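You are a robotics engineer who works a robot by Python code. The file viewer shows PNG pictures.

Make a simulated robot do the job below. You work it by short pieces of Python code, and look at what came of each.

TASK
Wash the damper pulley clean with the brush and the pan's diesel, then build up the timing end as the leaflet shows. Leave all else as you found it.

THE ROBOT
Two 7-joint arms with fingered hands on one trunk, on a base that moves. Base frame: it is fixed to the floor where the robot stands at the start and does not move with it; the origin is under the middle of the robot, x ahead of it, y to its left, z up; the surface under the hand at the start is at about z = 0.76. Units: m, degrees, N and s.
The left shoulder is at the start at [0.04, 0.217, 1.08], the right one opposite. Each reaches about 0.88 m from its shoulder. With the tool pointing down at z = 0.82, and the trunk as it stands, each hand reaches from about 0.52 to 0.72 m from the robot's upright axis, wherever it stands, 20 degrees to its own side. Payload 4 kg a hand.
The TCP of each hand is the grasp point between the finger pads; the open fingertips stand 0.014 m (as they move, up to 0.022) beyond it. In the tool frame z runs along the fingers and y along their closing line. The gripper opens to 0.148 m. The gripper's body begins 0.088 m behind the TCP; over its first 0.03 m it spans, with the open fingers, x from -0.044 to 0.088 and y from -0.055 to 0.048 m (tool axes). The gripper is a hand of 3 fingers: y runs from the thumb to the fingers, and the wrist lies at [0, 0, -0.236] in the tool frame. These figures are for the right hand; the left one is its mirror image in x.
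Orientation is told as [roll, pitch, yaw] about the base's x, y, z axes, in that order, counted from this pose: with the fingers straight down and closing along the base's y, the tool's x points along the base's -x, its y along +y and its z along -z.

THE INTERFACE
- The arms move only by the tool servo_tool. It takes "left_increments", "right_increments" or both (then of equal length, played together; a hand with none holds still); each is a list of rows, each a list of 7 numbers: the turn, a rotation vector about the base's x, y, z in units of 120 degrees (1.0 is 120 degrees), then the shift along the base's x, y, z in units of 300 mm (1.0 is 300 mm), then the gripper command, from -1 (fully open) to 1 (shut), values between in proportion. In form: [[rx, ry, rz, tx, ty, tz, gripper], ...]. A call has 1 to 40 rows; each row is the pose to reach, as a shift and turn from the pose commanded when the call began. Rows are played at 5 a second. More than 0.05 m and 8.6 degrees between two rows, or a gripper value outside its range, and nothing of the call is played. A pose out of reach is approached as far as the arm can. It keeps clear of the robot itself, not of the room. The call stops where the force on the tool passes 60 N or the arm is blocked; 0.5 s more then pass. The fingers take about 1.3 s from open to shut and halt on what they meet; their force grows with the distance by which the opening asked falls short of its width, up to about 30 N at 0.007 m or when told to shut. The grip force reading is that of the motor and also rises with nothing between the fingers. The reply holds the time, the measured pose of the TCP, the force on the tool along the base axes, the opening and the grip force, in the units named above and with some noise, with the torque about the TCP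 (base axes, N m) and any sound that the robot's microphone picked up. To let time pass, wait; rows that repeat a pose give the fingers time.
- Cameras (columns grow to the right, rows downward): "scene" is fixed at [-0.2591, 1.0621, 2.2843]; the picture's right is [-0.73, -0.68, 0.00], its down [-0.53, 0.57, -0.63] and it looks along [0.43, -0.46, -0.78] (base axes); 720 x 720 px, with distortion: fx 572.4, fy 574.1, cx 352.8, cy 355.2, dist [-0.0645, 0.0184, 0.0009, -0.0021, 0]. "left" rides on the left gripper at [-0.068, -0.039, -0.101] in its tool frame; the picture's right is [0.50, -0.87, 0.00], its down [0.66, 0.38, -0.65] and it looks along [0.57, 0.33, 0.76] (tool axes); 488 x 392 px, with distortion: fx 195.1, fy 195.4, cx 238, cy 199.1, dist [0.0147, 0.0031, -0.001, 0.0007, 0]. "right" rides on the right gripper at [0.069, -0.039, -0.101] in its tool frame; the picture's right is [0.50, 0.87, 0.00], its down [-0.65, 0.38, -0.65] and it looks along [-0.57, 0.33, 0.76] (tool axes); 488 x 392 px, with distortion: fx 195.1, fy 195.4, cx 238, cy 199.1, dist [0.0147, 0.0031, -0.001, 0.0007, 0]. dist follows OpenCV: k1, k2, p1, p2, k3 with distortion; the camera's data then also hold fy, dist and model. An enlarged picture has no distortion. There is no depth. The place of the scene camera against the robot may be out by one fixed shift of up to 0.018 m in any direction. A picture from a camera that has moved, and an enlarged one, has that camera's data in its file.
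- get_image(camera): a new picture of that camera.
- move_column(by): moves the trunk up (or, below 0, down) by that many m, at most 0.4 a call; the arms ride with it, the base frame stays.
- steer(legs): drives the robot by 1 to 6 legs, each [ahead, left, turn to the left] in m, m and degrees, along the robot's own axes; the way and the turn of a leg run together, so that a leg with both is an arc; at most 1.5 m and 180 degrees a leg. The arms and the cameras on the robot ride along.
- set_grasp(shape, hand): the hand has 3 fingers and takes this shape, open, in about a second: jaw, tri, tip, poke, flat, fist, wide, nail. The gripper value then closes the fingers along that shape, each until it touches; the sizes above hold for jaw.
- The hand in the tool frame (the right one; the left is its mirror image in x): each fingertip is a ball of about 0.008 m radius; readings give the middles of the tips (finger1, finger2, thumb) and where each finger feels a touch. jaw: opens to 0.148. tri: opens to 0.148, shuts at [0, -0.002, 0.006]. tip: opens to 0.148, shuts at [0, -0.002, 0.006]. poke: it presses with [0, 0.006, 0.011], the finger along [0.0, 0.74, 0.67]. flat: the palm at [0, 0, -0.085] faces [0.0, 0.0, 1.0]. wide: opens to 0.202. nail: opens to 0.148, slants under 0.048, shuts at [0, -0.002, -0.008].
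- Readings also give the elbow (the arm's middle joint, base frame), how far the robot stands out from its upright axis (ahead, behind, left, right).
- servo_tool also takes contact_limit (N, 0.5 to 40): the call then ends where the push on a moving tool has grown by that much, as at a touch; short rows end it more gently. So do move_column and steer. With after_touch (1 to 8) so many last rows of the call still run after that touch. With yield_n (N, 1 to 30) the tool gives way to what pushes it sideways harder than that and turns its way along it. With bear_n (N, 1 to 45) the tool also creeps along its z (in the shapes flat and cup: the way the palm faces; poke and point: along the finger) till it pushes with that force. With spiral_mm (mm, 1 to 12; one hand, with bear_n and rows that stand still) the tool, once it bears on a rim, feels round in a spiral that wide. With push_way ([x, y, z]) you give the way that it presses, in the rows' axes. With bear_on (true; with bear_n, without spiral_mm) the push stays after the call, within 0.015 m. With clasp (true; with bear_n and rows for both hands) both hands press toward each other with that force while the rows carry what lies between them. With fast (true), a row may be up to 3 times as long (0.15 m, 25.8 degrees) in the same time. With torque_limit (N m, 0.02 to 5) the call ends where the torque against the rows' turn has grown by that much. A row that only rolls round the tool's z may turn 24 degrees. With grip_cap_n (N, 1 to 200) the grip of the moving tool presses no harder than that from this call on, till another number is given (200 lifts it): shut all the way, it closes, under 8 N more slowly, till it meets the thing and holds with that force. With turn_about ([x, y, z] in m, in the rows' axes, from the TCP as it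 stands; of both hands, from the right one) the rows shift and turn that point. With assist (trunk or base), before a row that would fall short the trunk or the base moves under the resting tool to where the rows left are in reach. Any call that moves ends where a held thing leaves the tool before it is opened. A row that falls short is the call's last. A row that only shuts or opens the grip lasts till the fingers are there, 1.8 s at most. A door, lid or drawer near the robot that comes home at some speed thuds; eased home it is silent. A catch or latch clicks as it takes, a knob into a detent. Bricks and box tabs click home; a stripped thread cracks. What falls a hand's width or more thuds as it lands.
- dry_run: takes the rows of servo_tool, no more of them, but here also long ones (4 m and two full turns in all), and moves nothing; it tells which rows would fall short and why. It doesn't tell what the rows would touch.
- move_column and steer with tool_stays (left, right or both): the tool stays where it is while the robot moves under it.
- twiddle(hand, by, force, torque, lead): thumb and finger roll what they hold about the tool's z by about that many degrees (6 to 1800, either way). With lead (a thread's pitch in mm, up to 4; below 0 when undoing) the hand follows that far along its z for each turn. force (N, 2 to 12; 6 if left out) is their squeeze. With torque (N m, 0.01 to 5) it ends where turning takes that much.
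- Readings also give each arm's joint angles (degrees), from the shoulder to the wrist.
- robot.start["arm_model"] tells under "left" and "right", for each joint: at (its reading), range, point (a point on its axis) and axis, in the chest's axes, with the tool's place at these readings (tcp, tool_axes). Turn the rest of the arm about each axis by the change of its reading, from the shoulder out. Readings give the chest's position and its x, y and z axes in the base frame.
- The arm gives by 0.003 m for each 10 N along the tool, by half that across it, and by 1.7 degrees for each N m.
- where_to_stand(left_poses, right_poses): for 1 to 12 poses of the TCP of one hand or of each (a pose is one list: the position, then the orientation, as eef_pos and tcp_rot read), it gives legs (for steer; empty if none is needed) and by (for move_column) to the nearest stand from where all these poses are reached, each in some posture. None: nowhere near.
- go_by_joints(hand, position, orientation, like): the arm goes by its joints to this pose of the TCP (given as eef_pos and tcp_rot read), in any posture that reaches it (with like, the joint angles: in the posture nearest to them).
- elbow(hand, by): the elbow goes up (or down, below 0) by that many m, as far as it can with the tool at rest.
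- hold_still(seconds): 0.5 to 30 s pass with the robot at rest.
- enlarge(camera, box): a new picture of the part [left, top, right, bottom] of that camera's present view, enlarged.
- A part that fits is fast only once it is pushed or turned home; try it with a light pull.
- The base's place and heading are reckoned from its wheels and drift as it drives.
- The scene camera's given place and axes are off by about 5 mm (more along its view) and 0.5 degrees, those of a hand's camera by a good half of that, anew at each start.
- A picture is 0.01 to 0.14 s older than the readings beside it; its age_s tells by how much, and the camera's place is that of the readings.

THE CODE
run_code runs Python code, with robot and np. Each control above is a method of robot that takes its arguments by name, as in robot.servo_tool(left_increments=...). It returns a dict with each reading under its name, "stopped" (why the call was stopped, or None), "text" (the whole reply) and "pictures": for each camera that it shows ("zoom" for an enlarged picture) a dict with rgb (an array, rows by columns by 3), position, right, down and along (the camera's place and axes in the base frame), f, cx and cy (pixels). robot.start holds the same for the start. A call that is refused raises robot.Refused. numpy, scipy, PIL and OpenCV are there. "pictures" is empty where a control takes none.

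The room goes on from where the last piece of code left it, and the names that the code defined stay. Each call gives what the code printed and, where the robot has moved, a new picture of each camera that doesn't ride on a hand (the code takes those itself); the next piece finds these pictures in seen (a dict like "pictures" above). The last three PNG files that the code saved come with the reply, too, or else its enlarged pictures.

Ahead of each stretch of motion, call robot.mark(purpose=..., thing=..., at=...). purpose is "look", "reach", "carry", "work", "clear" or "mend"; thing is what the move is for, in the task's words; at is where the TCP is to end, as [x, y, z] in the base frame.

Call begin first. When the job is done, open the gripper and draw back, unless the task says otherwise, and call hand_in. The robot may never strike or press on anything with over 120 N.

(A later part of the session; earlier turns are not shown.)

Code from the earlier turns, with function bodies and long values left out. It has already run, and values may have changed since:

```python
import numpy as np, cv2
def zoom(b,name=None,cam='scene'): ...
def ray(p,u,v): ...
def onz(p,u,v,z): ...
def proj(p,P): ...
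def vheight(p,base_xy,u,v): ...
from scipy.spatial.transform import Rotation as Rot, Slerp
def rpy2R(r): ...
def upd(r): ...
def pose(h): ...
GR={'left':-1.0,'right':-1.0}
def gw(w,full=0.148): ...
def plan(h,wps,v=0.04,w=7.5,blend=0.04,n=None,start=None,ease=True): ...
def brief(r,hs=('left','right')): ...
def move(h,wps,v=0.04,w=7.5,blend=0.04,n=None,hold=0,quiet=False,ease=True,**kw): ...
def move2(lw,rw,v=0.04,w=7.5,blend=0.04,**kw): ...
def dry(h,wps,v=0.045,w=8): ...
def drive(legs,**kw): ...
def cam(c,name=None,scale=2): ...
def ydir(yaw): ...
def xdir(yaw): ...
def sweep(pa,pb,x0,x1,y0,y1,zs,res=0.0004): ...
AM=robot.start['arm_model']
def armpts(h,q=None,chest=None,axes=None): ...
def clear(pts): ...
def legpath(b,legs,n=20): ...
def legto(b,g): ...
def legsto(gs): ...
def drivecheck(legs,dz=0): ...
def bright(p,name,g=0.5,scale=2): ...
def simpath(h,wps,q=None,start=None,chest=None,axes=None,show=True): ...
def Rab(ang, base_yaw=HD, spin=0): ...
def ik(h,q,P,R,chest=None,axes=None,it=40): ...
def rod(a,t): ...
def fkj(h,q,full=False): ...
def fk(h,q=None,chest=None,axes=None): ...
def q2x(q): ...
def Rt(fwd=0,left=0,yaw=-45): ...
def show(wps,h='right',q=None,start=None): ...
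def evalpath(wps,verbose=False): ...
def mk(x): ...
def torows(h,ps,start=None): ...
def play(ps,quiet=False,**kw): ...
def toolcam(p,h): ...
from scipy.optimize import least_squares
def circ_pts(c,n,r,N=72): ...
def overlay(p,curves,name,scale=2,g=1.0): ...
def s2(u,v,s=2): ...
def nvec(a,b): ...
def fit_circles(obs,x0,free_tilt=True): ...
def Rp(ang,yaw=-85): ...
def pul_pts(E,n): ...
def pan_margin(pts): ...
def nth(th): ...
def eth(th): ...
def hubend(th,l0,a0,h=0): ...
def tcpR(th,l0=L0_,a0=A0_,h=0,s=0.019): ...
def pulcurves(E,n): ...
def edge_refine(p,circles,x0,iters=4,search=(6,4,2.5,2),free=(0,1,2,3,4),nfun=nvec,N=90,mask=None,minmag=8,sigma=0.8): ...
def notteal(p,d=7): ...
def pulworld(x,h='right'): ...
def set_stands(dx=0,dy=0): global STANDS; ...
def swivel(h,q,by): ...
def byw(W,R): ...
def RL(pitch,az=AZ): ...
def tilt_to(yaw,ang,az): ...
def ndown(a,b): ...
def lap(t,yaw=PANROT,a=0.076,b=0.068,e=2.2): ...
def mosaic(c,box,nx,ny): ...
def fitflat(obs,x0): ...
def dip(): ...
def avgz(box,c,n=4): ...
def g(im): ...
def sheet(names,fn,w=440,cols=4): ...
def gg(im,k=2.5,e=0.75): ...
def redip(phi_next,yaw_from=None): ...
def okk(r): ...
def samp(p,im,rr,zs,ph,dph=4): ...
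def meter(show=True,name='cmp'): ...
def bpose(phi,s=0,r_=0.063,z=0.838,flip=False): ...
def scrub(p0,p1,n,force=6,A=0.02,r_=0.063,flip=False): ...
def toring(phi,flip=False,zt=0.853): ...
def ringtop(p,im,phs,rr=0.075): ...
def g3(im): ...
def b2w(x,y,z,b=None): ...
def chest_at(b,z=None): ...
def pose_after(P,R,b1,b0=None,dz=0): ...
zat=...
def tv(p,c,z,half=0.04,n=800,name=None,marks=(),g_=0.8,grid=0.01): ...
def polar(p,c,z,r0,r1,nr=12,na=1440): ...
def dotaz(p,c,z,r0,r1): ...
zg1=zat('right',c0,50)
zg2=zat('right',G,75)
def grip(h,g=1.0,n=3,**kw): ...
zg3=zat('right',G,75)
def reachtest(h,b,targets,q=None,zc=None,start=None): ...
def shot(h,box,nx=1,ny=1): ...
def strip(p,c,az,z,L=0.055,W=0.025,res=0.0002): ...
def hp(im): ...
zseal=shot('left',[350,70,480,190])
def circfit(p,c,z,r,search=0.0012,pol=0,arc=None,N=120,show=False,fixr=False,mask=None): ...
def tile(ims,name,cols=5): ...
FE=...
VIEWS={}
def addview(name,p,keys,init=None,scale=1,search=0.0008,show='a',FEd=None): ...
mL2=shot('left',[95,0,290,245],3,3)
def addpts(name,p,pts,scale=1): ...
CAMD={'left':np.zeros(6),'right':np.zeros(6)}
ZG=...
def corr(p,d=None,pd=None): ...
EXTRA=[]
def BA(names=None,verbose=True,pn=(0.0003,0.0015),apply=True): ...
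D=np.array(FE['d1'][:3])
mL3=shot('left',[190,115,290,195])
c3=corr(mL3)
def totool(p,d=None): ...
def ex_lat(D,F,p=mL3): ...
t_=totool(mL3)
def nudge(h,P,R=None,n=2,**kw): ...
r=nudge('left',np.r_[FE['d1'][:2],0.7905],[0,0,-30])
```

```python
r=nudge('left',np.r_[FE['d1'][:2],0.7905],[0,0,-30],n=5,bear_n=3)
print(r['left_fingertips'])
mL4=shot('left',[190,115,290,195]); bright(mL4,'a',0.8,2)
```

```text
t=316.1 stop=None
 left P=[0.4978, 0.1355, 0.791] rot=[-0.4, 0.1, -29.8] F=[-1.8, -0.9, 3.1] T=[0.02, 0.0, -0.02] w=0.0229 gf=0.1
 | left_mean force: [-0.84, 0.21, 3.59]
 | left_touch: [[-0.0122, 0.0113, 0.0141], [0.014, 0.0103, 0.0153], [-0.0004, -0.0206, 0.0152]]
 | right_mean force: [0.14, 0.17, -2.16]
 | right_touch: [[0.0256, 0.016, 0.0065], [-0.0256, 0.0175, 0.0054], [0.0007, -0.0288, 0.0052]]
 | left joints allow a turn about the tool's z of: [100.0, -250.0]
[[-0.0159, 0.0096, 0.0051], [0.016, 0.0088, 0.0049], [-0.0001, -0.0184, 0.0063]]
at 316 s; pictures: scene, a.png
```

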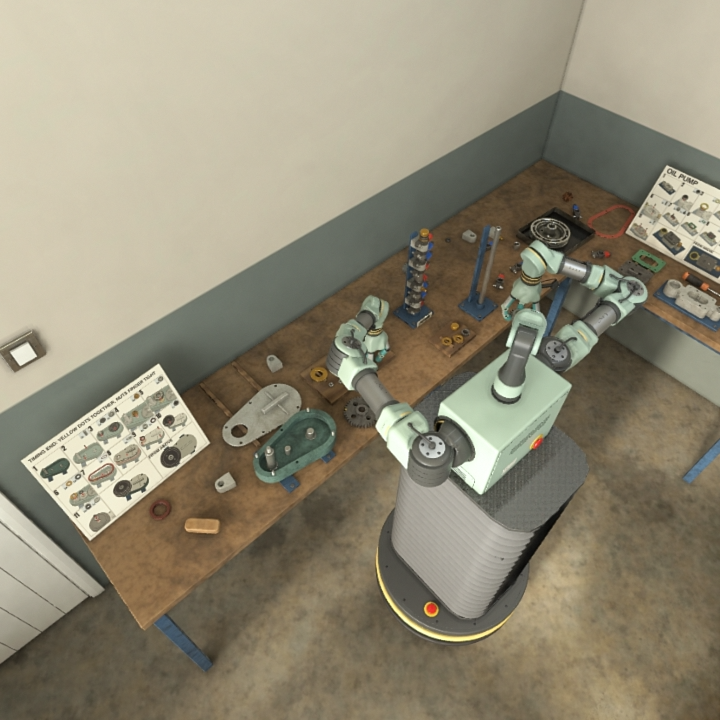

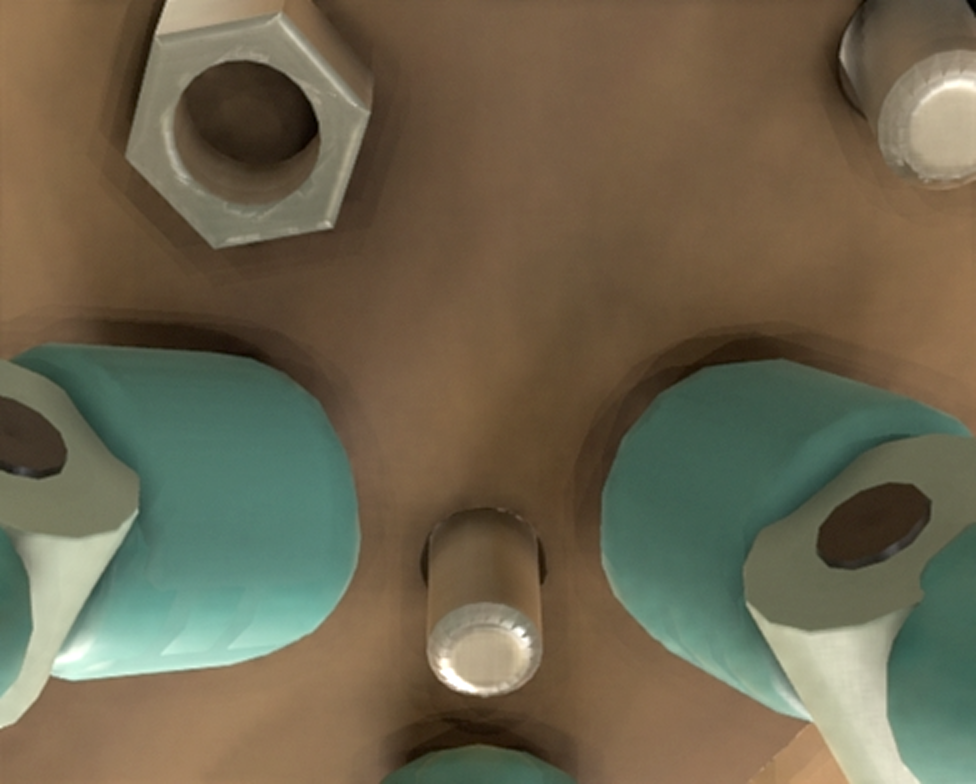

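```python
addpts('L4',mL4,dict(d1=(485,657),n1=(244,138)),2)
FE['dh1']=[0.496,0.136,0.776,0.0045]; addpts('L4',mL4,dict(dh1=(484,564)),2); addpts('L3',mL3,dict(dh1=(443,551)),2); addpts('L2',mL2,dict(dh1=(772,652)))
EXTRA.append(lambda D,F:[(F['dh1'][2]-0.776)/0.0004] if 'dh1' in F else [])
_=BA()
robot.mark(purpose="mend",thing="dowel (change to the nail grip)",at=[0.496,0.136,0.825])
P,R=pose('left'); move('left',[(np.r_[FE['d1'][:2],0.825],[0,0,-30],None)],v=0.02,quiet=True)
r=upd(robot.set_grasp(shape='nail',hand='left')); GR['left']=-1; brief(r,('left',)); print(r['left_fingertips'])
robot.mark(purpose="reach",thing="dowel",at=[0.496,0.136,0.785])
r=grip('left',gw(0.02),1)
pl=cam('left','a',2)
```

```text
left mm [ 1.4  0.6 -1.6] +- [1.1 0.6 1.5] deg [-0.1  -0.15  0.1 ]
right mm [ 0.  0. -0.] +- [2. 2. 2.] deg [ 0. -0.  0.]
rms 0.43 pose mm 0.0004 deg 0.06
{'bush': [0.5201, 0.2093, 0.7964], 'cam': [0.4438, 0.4836, 0.8249], 'cco': [0.4442, 0.4839, 0.8023], 'cdot': [0.4397, 0.3347, 0.776], 'crk': [0.4556, 0.6312, 0.896], 'd1': [0.4963, 0.1359, 0.7869], 'd2': [0.4922, 0.0908, 0.7869], 'dh1': [0.4965, 0.1354, 0.7759], 'hF': [0.5089, 0.5387, 0.8263], 'hN': [0.3995, 0.5838, 0.8263], 'idl': [0.451, 0.5702, 0.823], 'n1': [0.5263, 0.1129, 0.7825], 'n2': [0.5693, 0.1652, 0.7825], 'n3': [0.5209, 0.2665, 0.7825], 'n4': [0.5356, 0.2974, 0.7825], 'sFB': [0.4967, 0.4391, 0.8429], 'sFS': [0.4976, 0.6485, 0.8429], 'sNB': [0.3844, 0.4498, 0.8429], 'sNS': [0.4221, 0.6554, 0.8429], 'thr': [0.5793, 0.1081, 0.782]}
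t=319.1 stop=None
 left P=[0.494, 0.1367, 0.8236] rot=[0.2, -0.1, -30.2] F=[-0.5, 0.4, -0.1] T=[-0.05, 0.0, 0.0] w=0.1398 gf=0.1
 | right_touch: [[0.026, 0.0172, 0.0061], [-0.0247, 0.0171, 0.0058], [0.0001, -0.0275, 0.0047]]
[[-0.0691, 0.0401, 0.006], [0.0689, 0.0398, 0.0064], [0.0004, -0.0807, 0.0079]]
t=322.3 stop=None
 left P=[0.494, 0.1367, 0.8236] rot=[0.2, -0.1, -30.2] F=[0.5, 0.8, 0.2] T=[0.01, 0.02, 0.0] w=0.0179 gf=0.1
 | left_mean force: [0.01, 0.02, 0.12]
 | right_mean force: [-0.17, 0.22, -1.99]
 | right_touch: [[0.0253, 0.0173, 0.0062], [-0.025, 0.0167, 0.0055], [0.0003, -0.0285, 0.0047]]
 | left joints allow a turn about the tool's z of: [100.0, -250.0]
 tips [[-0.0139, 0.0083, -0.009], [0.0146, 0.0082, -0.0083], [-0.0004, -0.0172, -0.0077]]
at 322 s; pictures: scene, a.png
```

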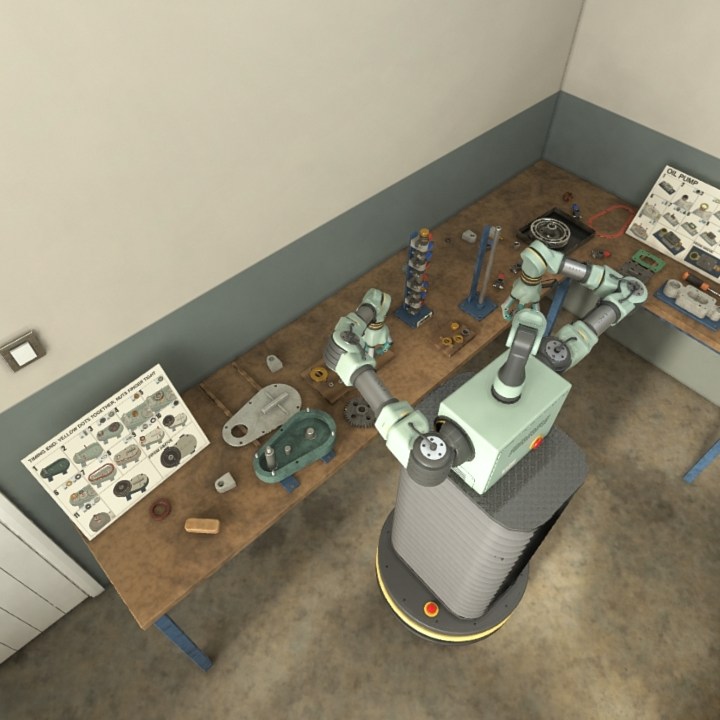

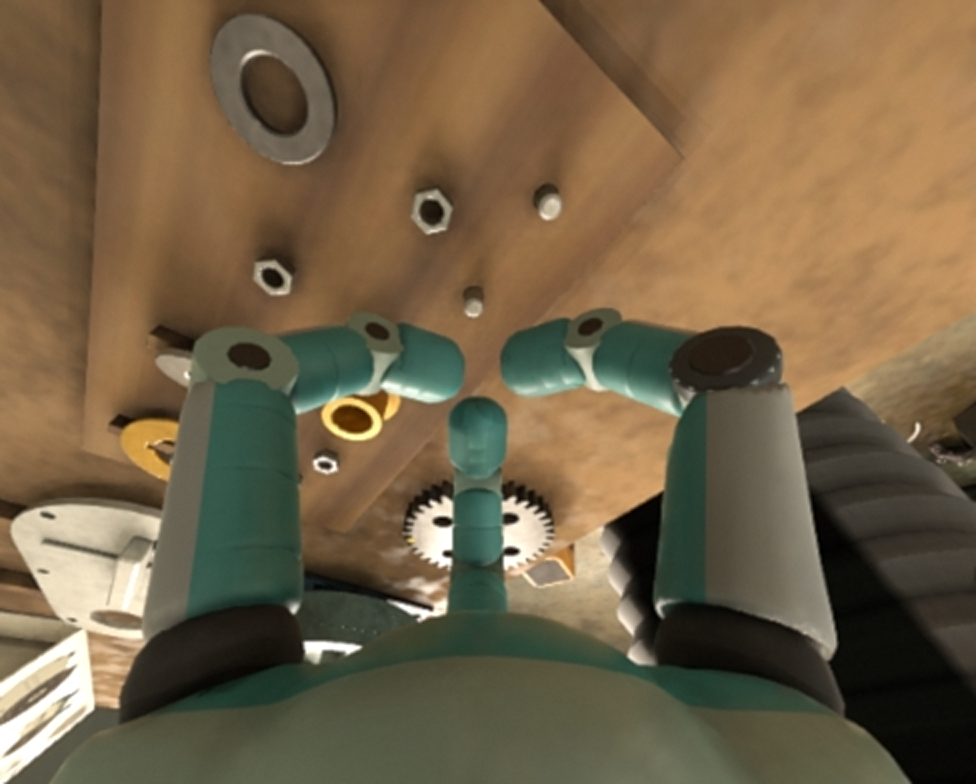

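```python
zq=zat('right',pose('left')[0]+[0,0,0.01],35); bright(zq,'a',0.7,2.5)
zq2=zat('scene',pose('left')[0]+[0,0,0.01],35); bright(zq2,'b',0.8,1.5)
zq3=zoom([170,140,310,252],cam='left'); bright(zq3,'c',0.7,2.5)
```

```text
at 322 s; pictures: a.png, b.png, c.png
```

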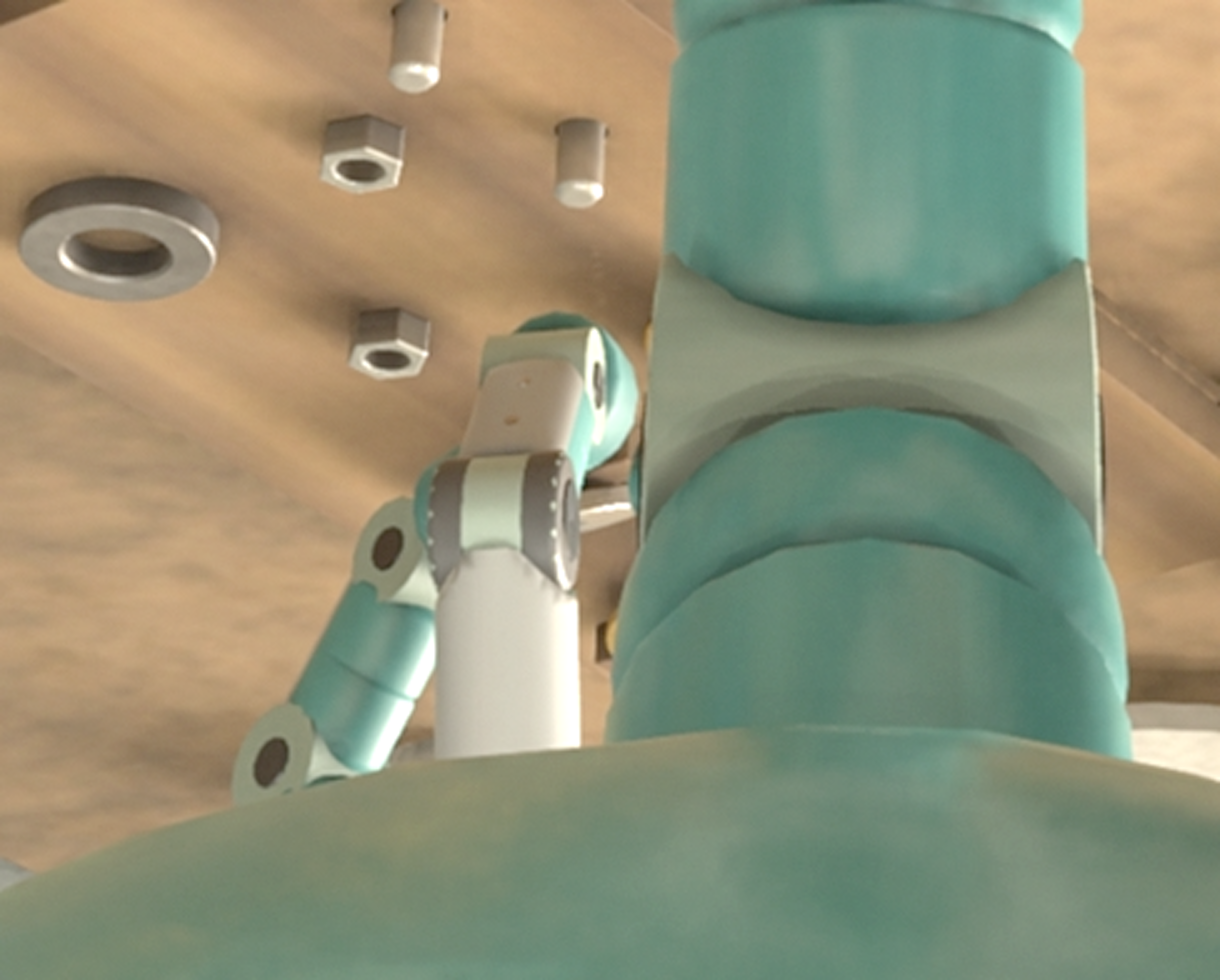

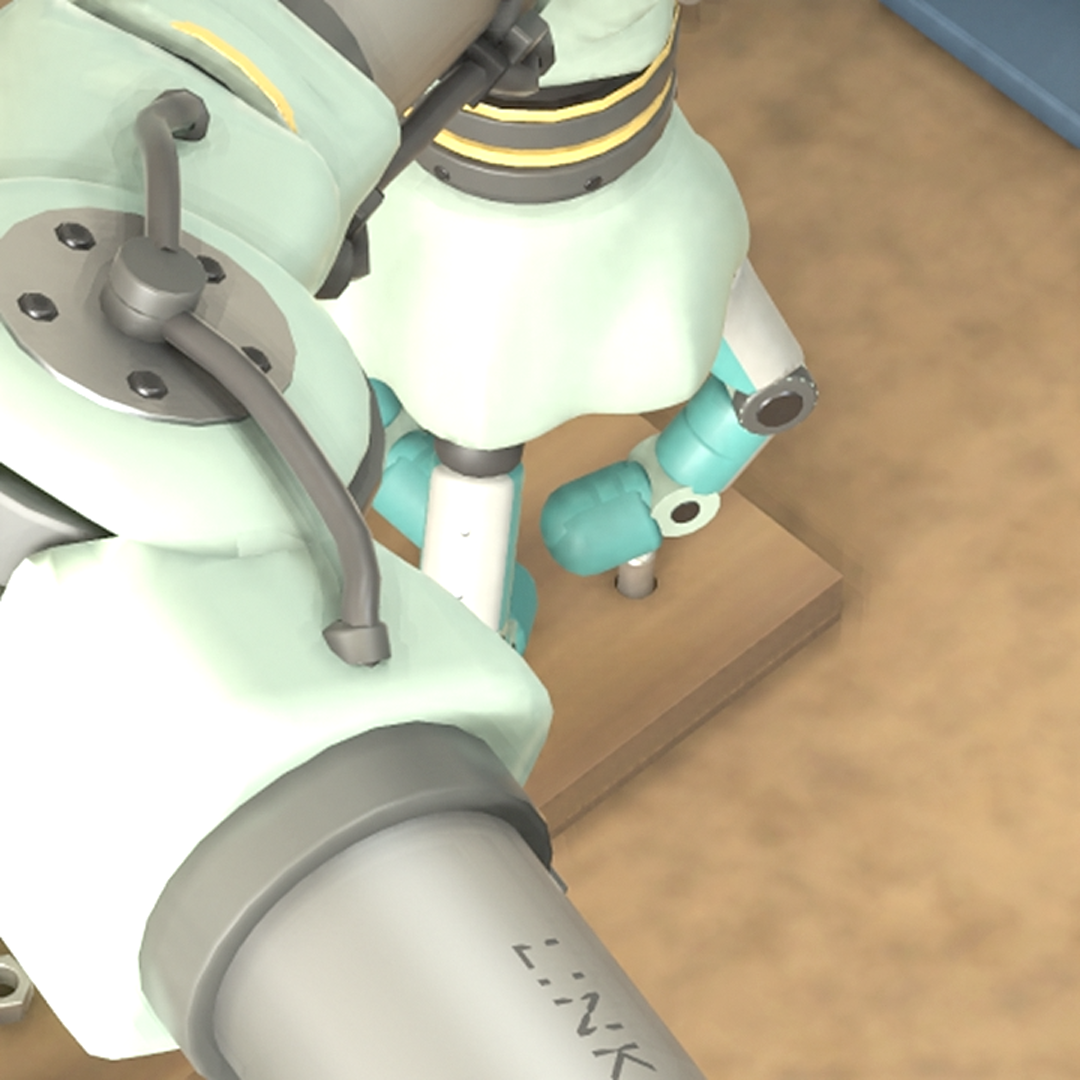

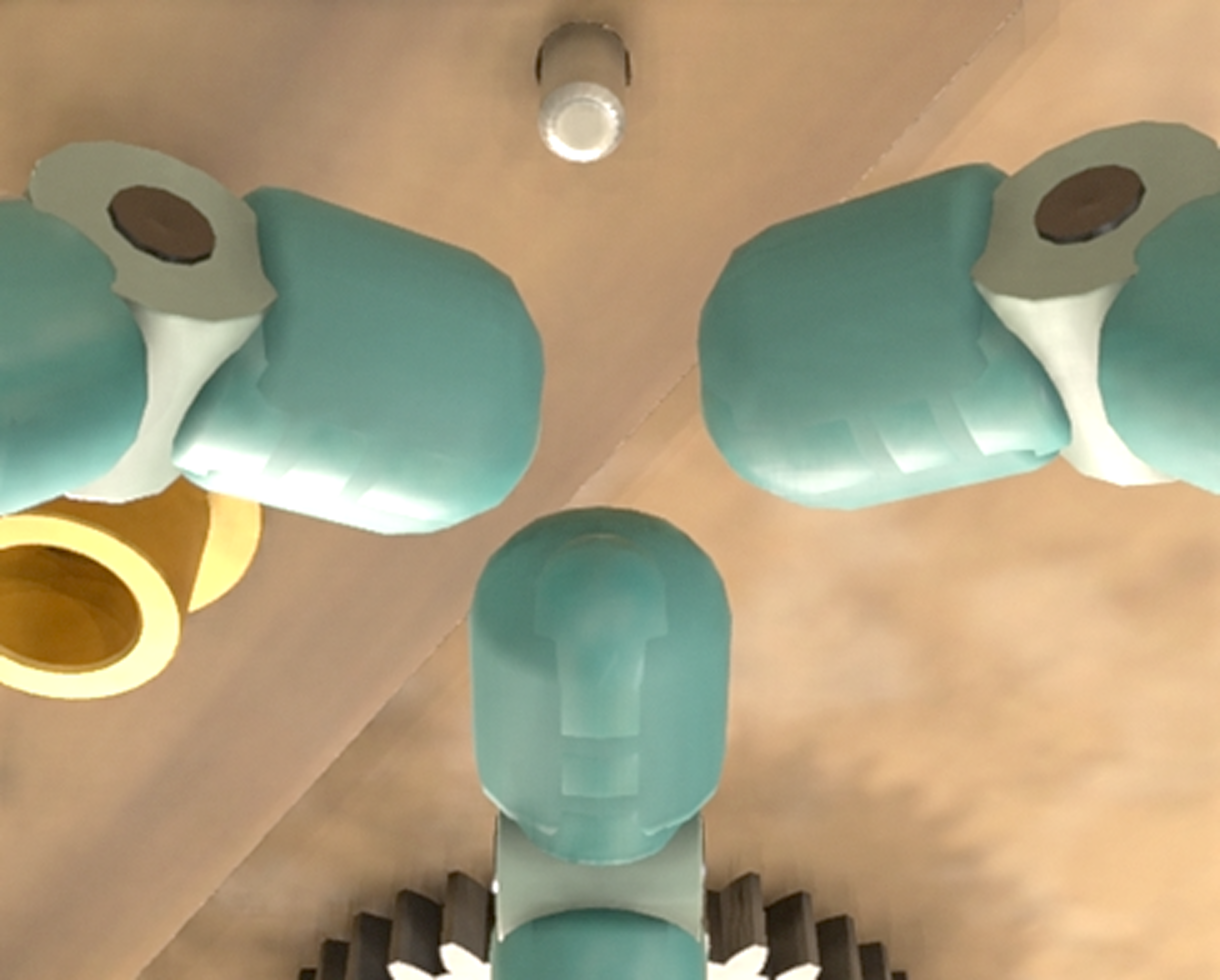

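```python
D=np.array(FE['d1'][:3])
r=move('left',[(np.r_[D[:2],0.783],[0,0,-30],None)],v=0.015)
r=nudge('left',np.r_[D[:2],0.780],[0,0,-30],n=5,bear_n=3)
print(r['left_fingertips'])
mL5=shot('left',[190,145,290,225]); bright(mL5,'a',0.8,2)
```

```text
t=323.9 stop=None
 left P=[0.4961, 0.1357, 0.7851] rot=[0.2, -0.1, -30.2] F=[0.2, -0.2, -0.6] T=[0.04, -0.01, -0.02] w=0.0194 gf=0.1
 | right_touch: [[0.025, 0.0154, 0.006], [-0.0251, 0.0175, 0.0046], [0.0002, -0.0282, 0.005]]
 | left joints allow a turn about the tool's z of: [100.0, -250.0]
t=325.6 stop=None
 left P=[0.4969, 0.1374, 0.7762] rot=[-0.4, 0.0, -29.8] F=[-1.0, -0.2, 2.9] T=[0.01, 0.05, 0.01] w=0.0204 gf=0.1
 | left_mean force: [-0.49, -0.27, 2.11]
 | left_touch: [[-0.0149, 0.009, -0.0012], [0.0139, 0.0085, -0.0012], [0.0003, -0.0182, -0.0001]]
 | right_mean force: [0.16, -0.17, -2.03]
 | right_touch: [[0.0248, 0.0156, 0.0053], [-0.025, 0.0173, 0.0044], [-0.0001, -0.0279, 0.0056]]
 | left joints allow a turn about the tool's z of: [100.0, -250.0]
[[-0.0151, 0.0099, -0.0079], [0.0169, 0.0083, -0.0083], [-0.0002, -0.0177, -0.0077]]
at 326 s; pictures: scene, a.png
```

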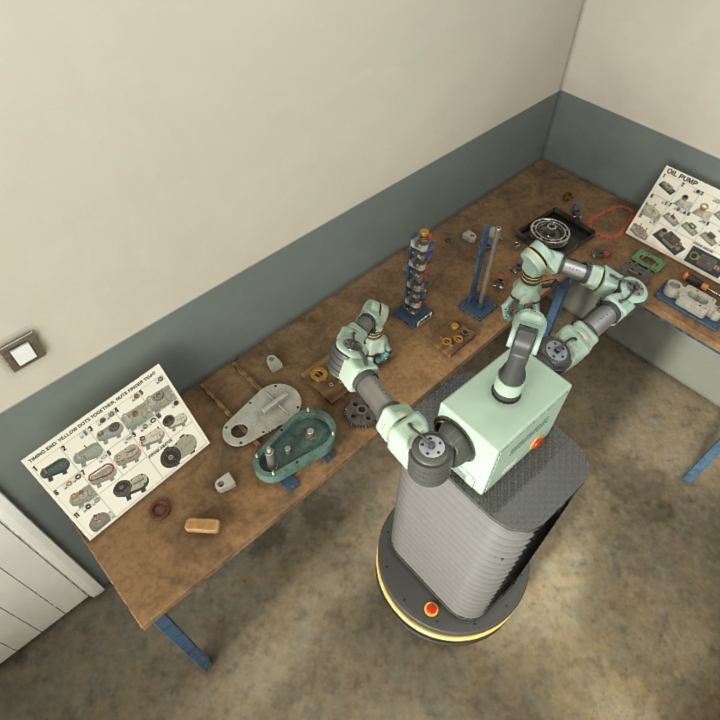

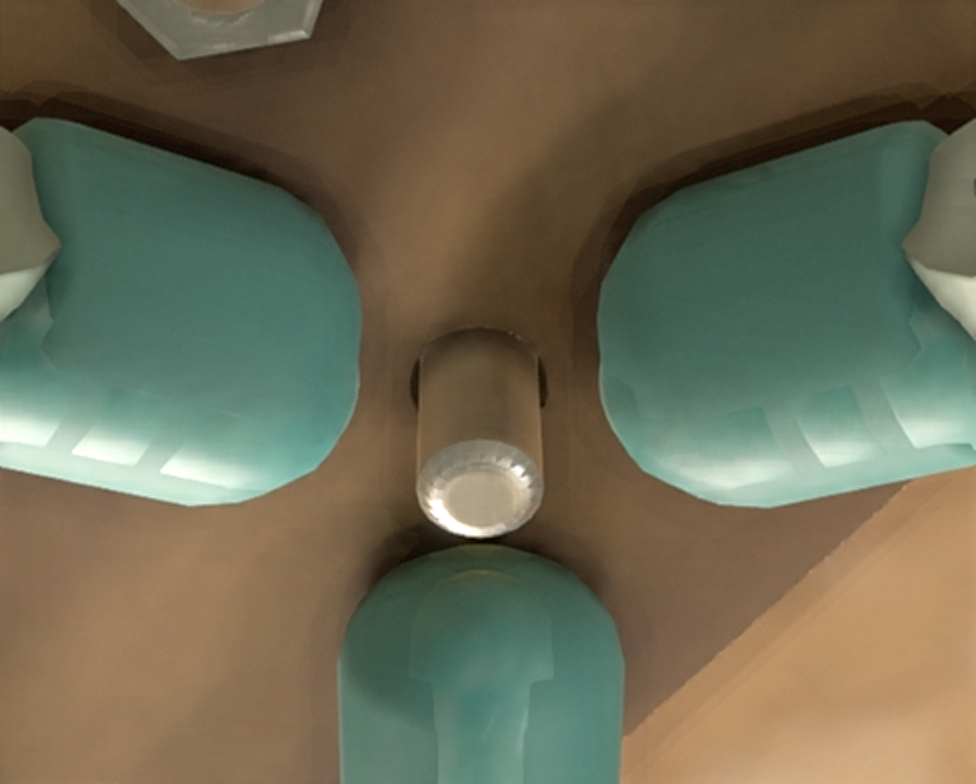

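```python
addpts('L5',mL5,dict(d1=(481,499),dh1=(479,387)),2)
r=grip('left',1.0,2,grip_cap_n=10,bear_n=2)
mL6=shot('left',[190,145,290,225]); bright(mL6,'a',0.8,2)
P,R=pose('left')
robot.mark(purpose="carry",thing="dowel",at=np.round(P+[0,0,0.03],3).tolist())
r=move('left',[(P+[0,0,0.028],None,None)],v=0.007); print(r['left_fingertips'])
mL7=shot('left',[190,125,290,205]); bright(mL7,'b',0.8,2)
zq=zat('right',pose('left')[0],25); bright(zq,'c',0.7,2)
```

```text
t=326.6 stop=None
 left P=[0.4969, 0.1376, 0.7752] rot=[-0.3, 0.0, -29.8] F=[0.0, 0.7, 3.0] T=[0.02, 0.0, 0.0] w=0.0054 gf=8.4
 | left_mean force: [0.0, -0.26, 3.23]
 | left_touch: [[-0.0067, 0.0027, -0.0054], [0.0042, 0.0026, -0.004], [-0.0004, -0.0064, -0.0081]]
 | right_mean force: [-0.12, 0.34, -2.2]
 | right_touch: [[0.0245, 0.0153, 0.0069], [-0.0249, 0.0171, 0.0052], [0.0002, -0.0281, 0.005]]
 | left joints allow a turn about the tool's z of: [100.0, -250.0]
 tips [[-0.0094, 0.005, -0.0077], [0.0065, 0.0041, -0.008], [0.0002, -0.012, -0.0077]]
t=328.5 stop=None
 left P=[0.4978, 0.1369, 0.8017] rot=[-0.3, 0.1, -29.8] F=[0.1, -0.3, 0.9] T=[-0.02, -0.03, -0.02] w=0.0043 gf=7.0
 | left_touch: [[-0.0052, 0.0022, -0.0084], [0.0024, 0.0015, -0.0095], [-0.001, -0.0049, -0.0081]]
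 | right_touch: [[0.0251, 0.0158, 0.0067], [-0.0253, 0.0171, 0.0054], [0.0002, -0.0273, 0.005]]
 | left joints allow a turn about the tool's z of: [100.0, -250.0]
[[-0.0088, 0.0052, -0.0087], [0.0072, 0.0044, -0.0098], [0.0002, -0.0099, -0.0075]]
at 328 s; pictures: scene, a.png, b.png, c.png
```

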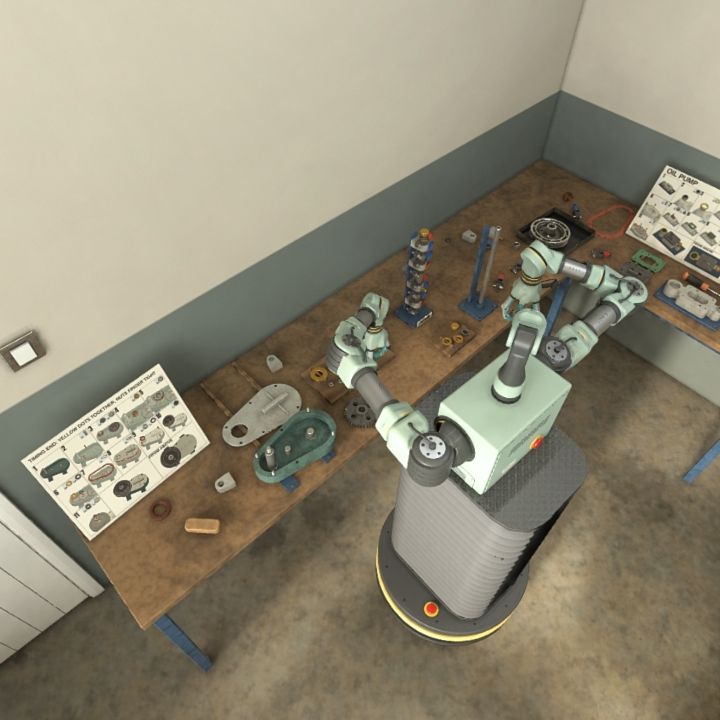

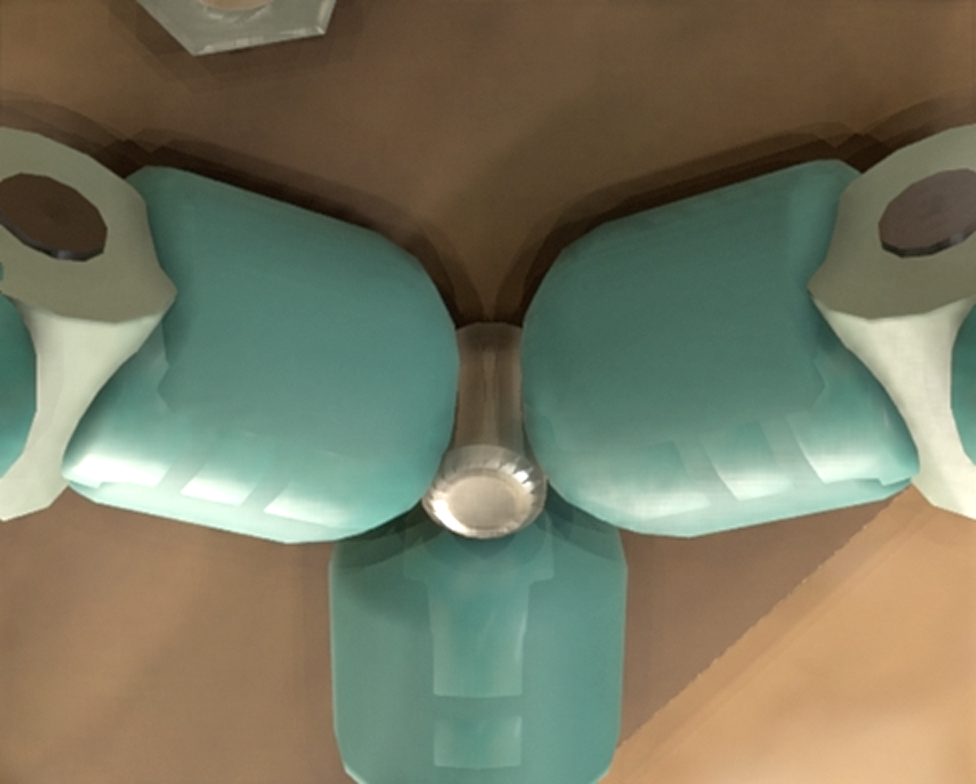

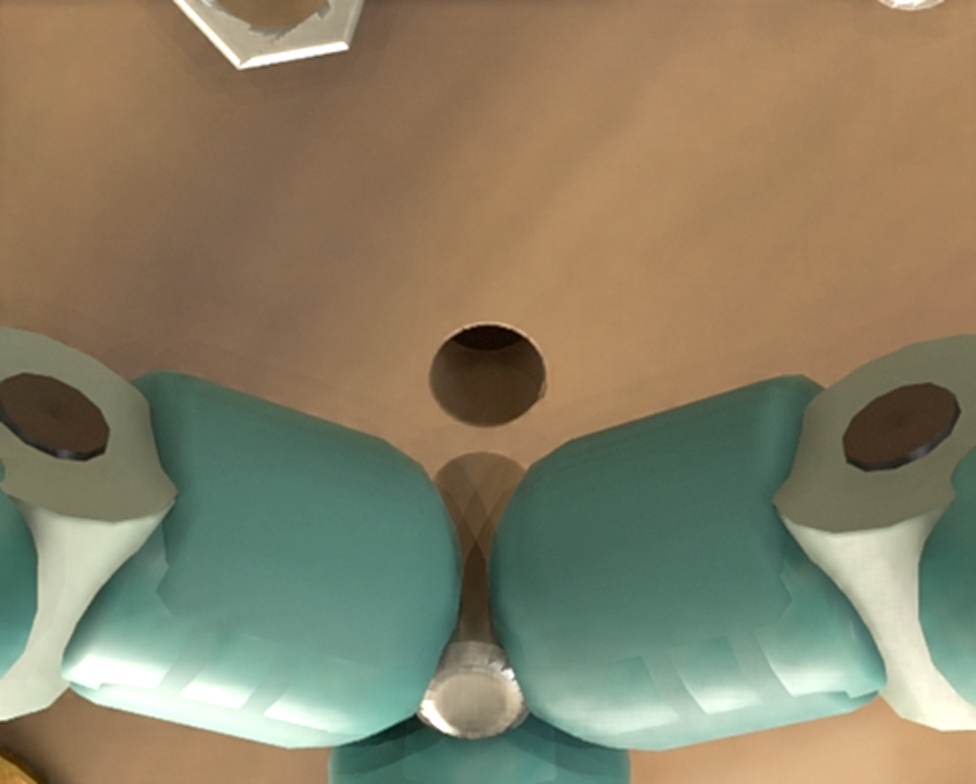

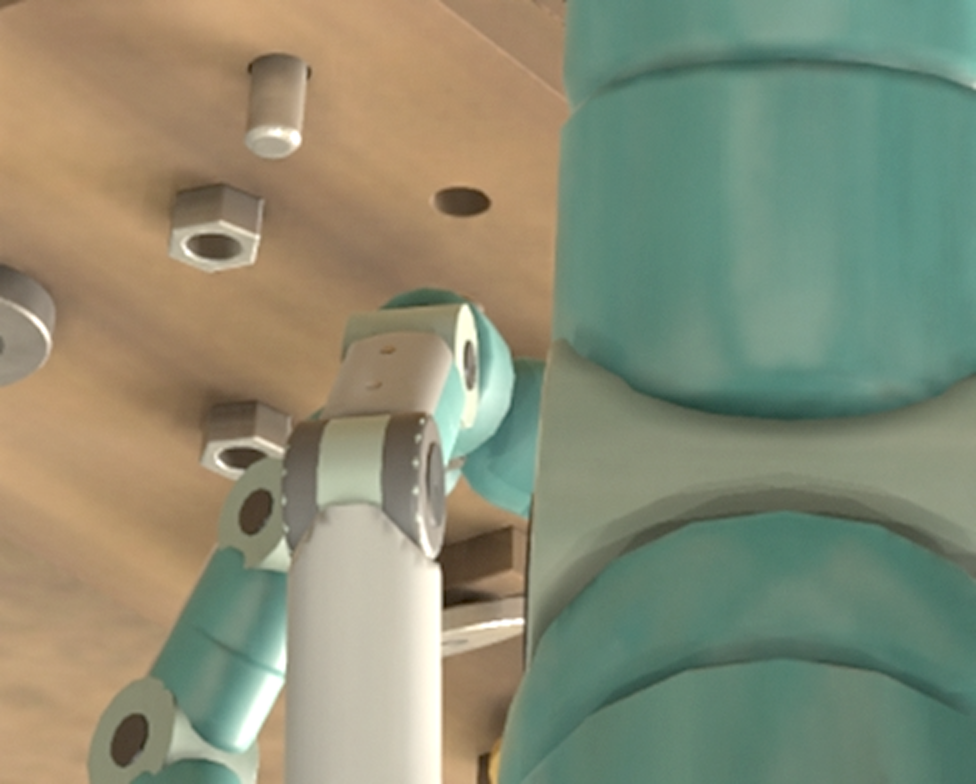

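```python
EXTRA[1]=lambda D,F:[(F['dh1'][2]-0.7766)/0.0004] if 'dh1' in F else []
addview('L7',mL7,['dh1'],dict(dh1=(487,374)),2,show=None)
_=BA()
t7=totool(mL7)
for z_ in (-0.0125,-0.0115,-0.0105): print('top',onz(t7,474/2,704/2,z_).round(4))
cd=np.array([-0.867,-0.498,0])
for z_ in (0.006,0.007,0.008,0.009): print('foot',(onz(t7,480/2,453/2,z_)-0.004*cd).round(4))
c7=corr(mL7); E1=onz(c7,487/2,351/2,0.7766); O,d=ray(c7,487/2,351/2); far=onz(c7,487/2,427/2,0.7766); print('hole depth',0.7766-vheight(c7,far[:2],487/2,351/2)[2])
```

```text
L7 dh1 [0.4977 0.1337 0.7759] r 0.00449 0.96
left mm [ 1.7  0.7 -2.6] +- [1.1 0.7 1.4] deg [-0.12 -0.19  0.06]
right mm [-0. -0.  0.] +- [2. 2. 2.] deg [ 0.  0. -0.]
rms 0.42 pose mm 0.0009 deg 0.06
{'bush': [0.5202, 0.2097, 0.7974], 'cam': [0.4436, 0.4836, 0.8259], 'cco': [0.444, 0.484, 0.8032], 'cdot': [0.4396, 0.3346, 0.7768], 'crk': [0.4548, 0.6314, 0.896], 'd1': [0.4964, 0.1363, 0.7878], 'd2': [0.4922, 0.0911, 0.7878], 'dh1': [0.4966, 0.136, 0.7765], 'hF': [0.5087, 0.5387, 0.8274], 'hN': [0.3993, 0.5838, 0.8274], 'idl': [0.4505, 0.5701, 0.823], 'n1': [0.5264, 0.1133, 0.7835], 'n2': [0.5694, 0.1656, 0.7835], 'n3': [0.5209, 0.2669, 0.7835], 'n4': [0.5355, 0.2977, 0.7835], 'sFB': [0.4965, 0.4392, 0.8438], 'sFS': [0.4974, 0.6486, 0.8438], 'sNB': [0.3842, 0.4497, 0.8438], 'sNS': [0.4217, 0.6554, 0.8438], 'thr': [0.5797, 0.1087, 0.782]}
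top [ 0.0018  0.0006 -0.0125]
top [ 0.0025  0.0011 -0.0115]
top [ 0.0033  0.0015 -0.0105]
foot [-0.0007 -0.0012  0.006 ]
foot [-0.0001 -0.0009  0.007 ]
foot [ 0.0004 -0.0006  0.008 ]
foot [ 0.001  -0.0003  0.009 ]
hole depth 0.012035310863003468
at 328 s; pictures: none, as the robot has not moved
```

```python
def mount(p):
    P,R=p['tcp']; return R.T@(np.array(p['position'])-P), R.T@np.array([p['right'],p['down'],p['along']]).T
for n,V in VIEWS.items():
    t,M=mount(V['p']); print(n,(t*1e3).round(2),M[:,2].round(4))
rr=robot.get_image(camera='left'); print({k:v for k,v in rr.items() if k not in('pictures','text')}.keys()); print(rr['text'][:600]); print({k:v for k,v in rr['pictures']['left'].items() if k!='rgb'})
print(pose('left')[0])
```

```text
L1 [ -69.37  -41.13 -102.5 ] [0.5685 0.3288 0.7541]
L0 [ -67.06  -38.63 -101.23] [0.5646 0.3283 0.7571]
L2 [ -67.26  -39.59 -101.74] [0.5658 0.326  0.7574]
L1t [ -69.37  -41.13 -102.5 ] [0.5685 0.3288 0.7541]
L3 [ -67.58  -38.68 -103.33] [0.5665 0.3257 0.757 ]
L4 [ -68.35  -40.3  -103.24] [0.5641 0.3285 0.7575]
L5 [ -69.72  -39.94 -100.82] [0.5685 0.3296 0.7538]
L7 [ -68.47  -39.93 -103.31] [0.5675 0.3289 0.7548]
dict_keys(['stopped', 'taken'])
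taken
{'position': array([0.5378, 0.0686, 0.9051]), 'right': array([-0.8646, -0.5023,  0.0045]), 'down': array([-0.3769,  0.6547,  0.6552]), 'along': array([-0.3321,  0.5647, -0.7555]), 'f': 195.1, 'cx': 238.0, 'cy': 199.1, 'fy': 195.4, 'dist': array([ 0.0147,  0.0031, -0.001 ,  0.0007,  0.    ]), 'model': 'radial', 'age_s': 0.132}
[0.4978 0.1369 0.8017]
at 328 s; pictures: none, as the robot has not moved
```

```python
ps=[zoom([190,125,290,205],cam='left') for i in range(6)]
for p in ps:
    p['tcp']=pose('left'); t,M=mount(p); 
    sh=cv2.phaseCorrelate(np.asarray(ps[0]['rgb']).mean(2)[:150].astype(np.float32),np.asarray(p['rgb']).mean(2)[:150].astype(np.float32))[0]
    print((t*1e3).round(2),M[:,2].round(4),np.round(sh,2))
sh=cv2.phaseCorrelate(np.asarray(mL7['rgb']).mean(2)[:150].astype(np.float32),np.asarray(p['rgb']).mean(2)[:150].astype(np.float32))[0]; print(sh)
print(robot.start['pictures']['left']['position'],robot.start['left_eef_pos'],robot.start['left_tcp_rot'])
print(robot.start['pictures']['right']['position'],robot.start['right_eef_pos'],robot.start['right_tcp_rot'])
```

```text
[ -68.47  -39.93 -103.31] [0.5675 0.3289 0.7548] [-0. -0.]
[ -68.47  -39.93 -103.31] [0.5675 0.3289 0.7548] [-0.02 -0.  ]
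[ -68.47  -39.93 -103.31] [0.5675 0.3289 0.7548] [-0.01 -0.02]
[ -68.47  -39.93 -103.31] [0.5675 0.3289 0.7548] [-0.01 -0.01]
[ -68.47  -39.93 -103.31] [0.5675 0.3289 0.7548] [-0.01 -0.02]
[ -68.47  -39.93 -103.31] [0.5675 0.3289 0.7548] [-0.02 -0.01]
(0.0032260940291735096, 0.005935412519718852)
[ 0.5162 -0.1058  1.1197] [0.448, -0.0663, 1.0176] [0.1, 0.1, 0.0]
[ 0.3385 -0.4701  1.1053] [0.4057, -0.431, 1.0044] [0.1, 0.0, 0.0]
at 328 s; pictures: 479_zoom.png, 480_zoom.png, 481_zoom.png
```

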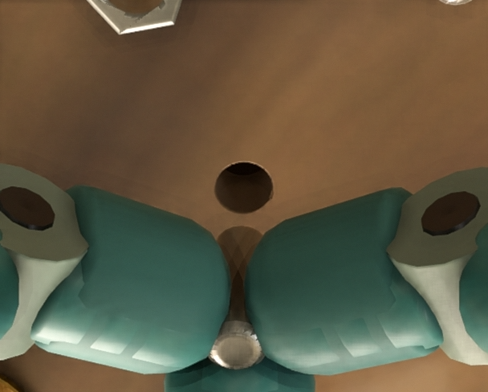

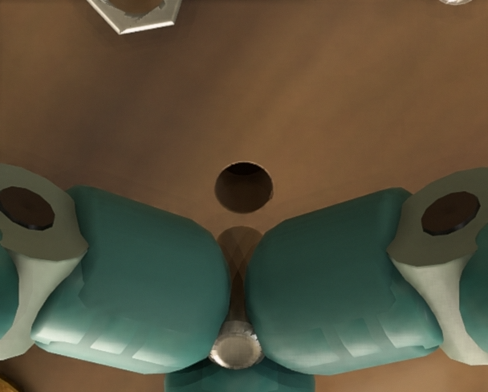

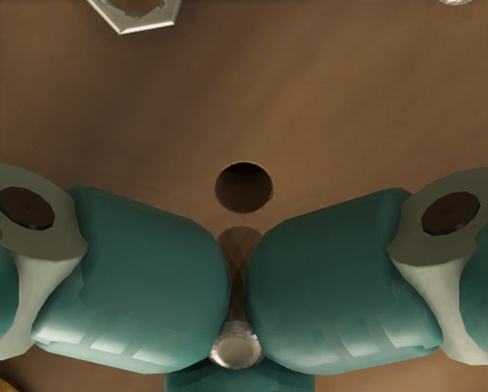

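```python
Ms=[mount(V['p']) for n,V in VIEWS.items() if n!='L1t']; M0=Rot.from_matrix([m[1] for m in Ms]).mean().as_matrix()
print(np.mean([m[0] for m in Ms],0),np.std([m[0] for m in Ms],0), M0.round(4))
print('rot scatter deg',np.degrees(np.std([Rot.from_matrix(m[1]@M0.T).as_rotvec() for m in Ms],0)))
T0=np.array([-0.0682,-0.0393,-0.1015])
for n in ('L2','L3','L4','L5','L7'):
    p=VIEWS[n]['p']; u=np.ravel(proj(p,VIEWS[n]['obs']['dh1'][0])); P,R=p['tcp']
    q=dict(p); q['position']=P+R@T0; q['right'],q['down'],q['along']=(R@M0).T
    print(n,'picture pose',onz(corr(p),*u,0.7766).round(4)[:2],' reading pose',onz(corr(q),*u,0.7766).round(4)[:2])
print(AM['left']['tcp'] if 'tcp' in AM['left'] else AM['left'].keys())
for h in('left','right'):
    p_,R_=fk(h); print(h,p_[-1].round(4),pose(h)[0])
```

```text
[-0.06825878 -0.03974335 -0.10231214] [0.00095067 0.00081782 0.0009744 ] [[ 5.005e-01  6.546e-01  5.665e-01]
 [-8.657e-01  3.781e-01  3.280e-01]
 [ 5.000e-04 -6.546e-01  7.560e-01]]
rot scatter deg [0.08406734 0.12262517 0.06713796]
L2 picture pose [0.4961 0.1361]  reading pose [0.4971 0.1363]
L3 picture pose [0.4964 0.1359]  reading pose [0.4973 0.1344]
L4 picture pose [0.4964 0.1354]  reading pose [0.4969 0.1355]
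L5 picture pose [0.4977 0.136 ]  reading pose [0.4966 0.1373]
L7 picture pose [0.4966 0.1362]  reading pose [0.4974 0.1357]
[0.4382, -0.0642, -0.0569]
left [0.4936 0.1373 0.8053] [0.4978 0.1369 0.8017]
right [ 0.1759 -0.1985  0.9711] [ 0.1807 -0.1985  0.9697]
at 328 s; pictures: none, as the robot has not moved
```

```python
MOUNT={'left':(np.array([-0.0684,-0.0394,-0.1014]),None),'right':(np.array([0.0684,-0.0394,-0.1014]),None)}
def _mk(sx):
    az=np.radians(30); al=np.radians(40.9); a_=np.array([-sx*np.cos(az)*np.sin(al),np.sin(az)*np.sin(al),np.cos(al)]); r_=np.array([0.5,sx*np.cos(az),0]); return np.array([r_,np.cross(a_,r_),a_]).T
MOUNT={h:(MOUNT[h][0],_mk(s_)) for h,s_ in(('left',-1),('right',1))}; print(MOUNT['left'][1].round(4),MOUNT['right'][1].round(3))
def fixtcp(p):
    if 'read' not in p: p['read']=p['tcp']
    T,M=MOUNT[p['hand']]; R=Rot.from_matrix(np.array([p['right'],p['down'],p['along']]).T@M.T).as_matrix(); p['tcp']=(np.array(p['position'])-R@T,R); return p
_shot=shot
def shot(h,box,nx=1,ny=1): return fixtcp(_shot(h,box,nx,ny))
_zat=zat
def zat(h,P,half=45):
    q=_zat(h,P,half); return q if h=='scene' else fixtcp(q)
for p in [V['p'] for V in VIEWS.values()]+[mL6,zg1,zg2,zg3,zseal]: fixtcp(p)
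addpts('L6',mL6,dict(d1=(485,502)),2)
def BA(names=None,verbose=True,pn=(0.00045,0.0012),apply=True,show=None):
    names=list(VIEWS) if names is None else names
    feats=sorted({k for n in names for k in VIEWS[n]['obs']}); zg=sorted({ZG.get(k,k) for k in feats}); key=lambda p:tuple(np.round(p['tcp'][0],4))
    poses=sorted({key(VIEWS[n]['p']) for n in names}); ip={n:poses.index(key(VIEWS[n]['p'])) for n in names}; pm=np.zeros((len(poses),6))
    for n in names: p=VIEWS[n]['p']; pm[ip[n],:3]=0.3*(p['read'][0]-p['tcp'][0])
    ob=[(n,k,np.ravel(proj(VIEWS[n]['p'],c)),r_) for n in names for k,(c,r_,q) in VIEWS[n]['obs'].items()]
    nf,nz=len(feats),len(zg); o2=12+2*nf; o3=o2+nz
    x0=np.r_[CAMD['left'],CAMD['right'],np.ravel([FE[k][:2] for k in feats]),[np.mean([FE[k][2] for k in feats if ZG.get(k,k)==g_]) for g_ in zg],np.ravel(pm)]
    def unpack(x): return {'left':x[:6],'right':x[6:12]},{k:np.r_[x[12+2*i:14+2*i],x[o2+zg.index(ZG.get(k,k))]] for i,k in enumerate(feats)},x[o3:].reshape(-1,6)
    def res(x,parts=False):
        D,F,PD=unpack(x); out=[]; C={n:corr(VIEWS[n]['p'],D[VIEWS[n]['p']['hand']],PD[ip[n]]) for n in names}
        for n,k,u,r_ in ob:
            c=C[n]; d=F[k]-c['position']; out+=list((np.array([d@c['right'],d@c['down']])/(d@c['along'])*c['f']+[c['cx'],c['cy']]-u)/(0.6 if r_ is not None else 1.3))
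        if parts: return np.array(out)
        def intool(n,k):
            P,R=VIEWS[n]['p']['tcp']; pd=PD[ip[n]]; return (Rot.from_rotvec(pd[3:]).as_matrix()@R).T@(F[k]-P-pd[:3])
        for need,f in EXTRA:
            if need is None or need in names: out+=list(f(D,F,intool))
        return np.r_[out,D['left'][:3]/0.002,D['left'][3:]/0.004,D['right'][:3]/0.002,D['right'][3:]/0.004,np.ravel(PD[:,:3]-pm[:,:3])/pn[0],np.ravel(PD[:,3:])/pn[1],(x[o2:o3]-x0[o2:o3])/0.02]
    s=least_squares(res,x0,loss='soft_l1',f_scale=2,x_scale=1e-3); D,F,PD=unpack(s.x); cov=np.sqrt(np.diag(np.linalg.inv(s.jac.T@s.jac)))
    if verbose:
        for h,i in(('left',0),('right',6)): print(h,'mm',(D[h][:3]*1e3).round(1),'+-',(cov[i:i+3]*1e3).round(1),'deg',np.degrees(D[h][3:]).round(2))
        print('rms',np.sqrt(np.mean(res(s.x,True)**2)).round(2),'pose rms mm',(1e3*PD[:,:3].std()).round(2),'deg',np.degrees(PD[:,3:].std()).round(2))
        print({k:F[k].round(4).tolist() for k in feats if show is None or k in show})
    if apply:
        for h in D: CAMD[h]=D[h].copy()
        for k in feats: FE[k][:3]=F[k]
        for n in names: VIEWS[n]['pd']=PD[ip[n]].copy()
    return D,F
lat=lambda X:X[0]*0.5-X[1]*0.866
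EXTRA[:]=[(None,lambda D,F,T:[(lat(onz(totool(mL3,D['left']),479/2,600/2,0.0045))-0.0002)/0.0003,lat(onz(totool(mL5,D['left']),481/2,500/2,-0.008))/0.0003]),
 ('L4',lambda D,F,T:[(T('L4','dh1')[2]-0.0149)/0.0004]),('L5',lambda D,F,T:[(T('L5','dh1')[2]+0.0008)/0.0004]),
 ('L6',lambda D,F,T:list((T('L6','d1')[:2]-[-0.0009,-0.0006])/0.0006))]
_=BA()
t7=totool(mL7)
for z_ in (-0.0125,-0.0115): print('top',onz(t7,474/2,704/2,z_).round(4))
for z_ in (0.009,0.010,0.011): print('foot',(onz(t7,480/2,453/2,z_)-0.004*cd).round(4))
```

```text
[[ 0.5     0.6546  0.567 ]
 [-0.866   0.3779  0.3274]
 [ 0.     -0.6547  0.7559]] [[ 0.5   -0.655 -0.567]
 [ 0.866  0.378  0.327]
 [ 0.    -0.655  0.756]]
left mm [ 0.3  0.7 -2.7] +- [0.7 0.5 1.3] deg [-0.1  -0.   -0.05]
right mm [-0. -0. -0.] +- [2. 2. 2.] deg [-0. -0. -0.]
rms 0.41 pose rms mm 0.48 deg 0.01
{'bush': [0.521, 0.2092, 0.7977], 'cam': [0.444, 0.4837, 0.826], 'cco': [0.4444, 0.484, 0.8035], 'cdot': [0.4402, 0.3346, 0.7773], 'crk': [0.455, 0.6316, 0.896], 'd1': [0.4974, 0.1356, 0.7883], 'd2': [0.4934, 0.0905, 0.7883], 'dh1': [0.4975, 0.1353, 0.777], 'hF': [0.5089, 0.539, 0.8275], 'hN': [0.3996, 0.5837, 0.8275], 'idl': [0.4506, 0.5702, 0.823], 'n1': [0.5273, 0.1128, 0.7838], 'n2': [0.5703, 0.1651, 0.7838], 'n3': [0.5216, 0.2666, 0.7838], 'n4': [0.5362, 0.2977, 0.7838], 'sFB': [0.497, 0.4394, 0.8439], 'sFS': [0.4974, 0.6487, 0.8439], 'sNB': [0.3846, 0.4497, 0.8439], 'sNS': [0.4219, 0.6553, 0.8439], 'thr': [0.5808, 0.1083, 0.782]}
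top [-0.0005  0.     -0.0125]
top [ 0.0003  0.0005 -0.0115]
foot [-0.0009 -0.0007  0.009 ]
foot [-0.0004 -0.0004  0.01  ]
foot [ 0.0002 -0.0001  0.011 ]
at 328 s; pictures: none, as the robot has not moved
```

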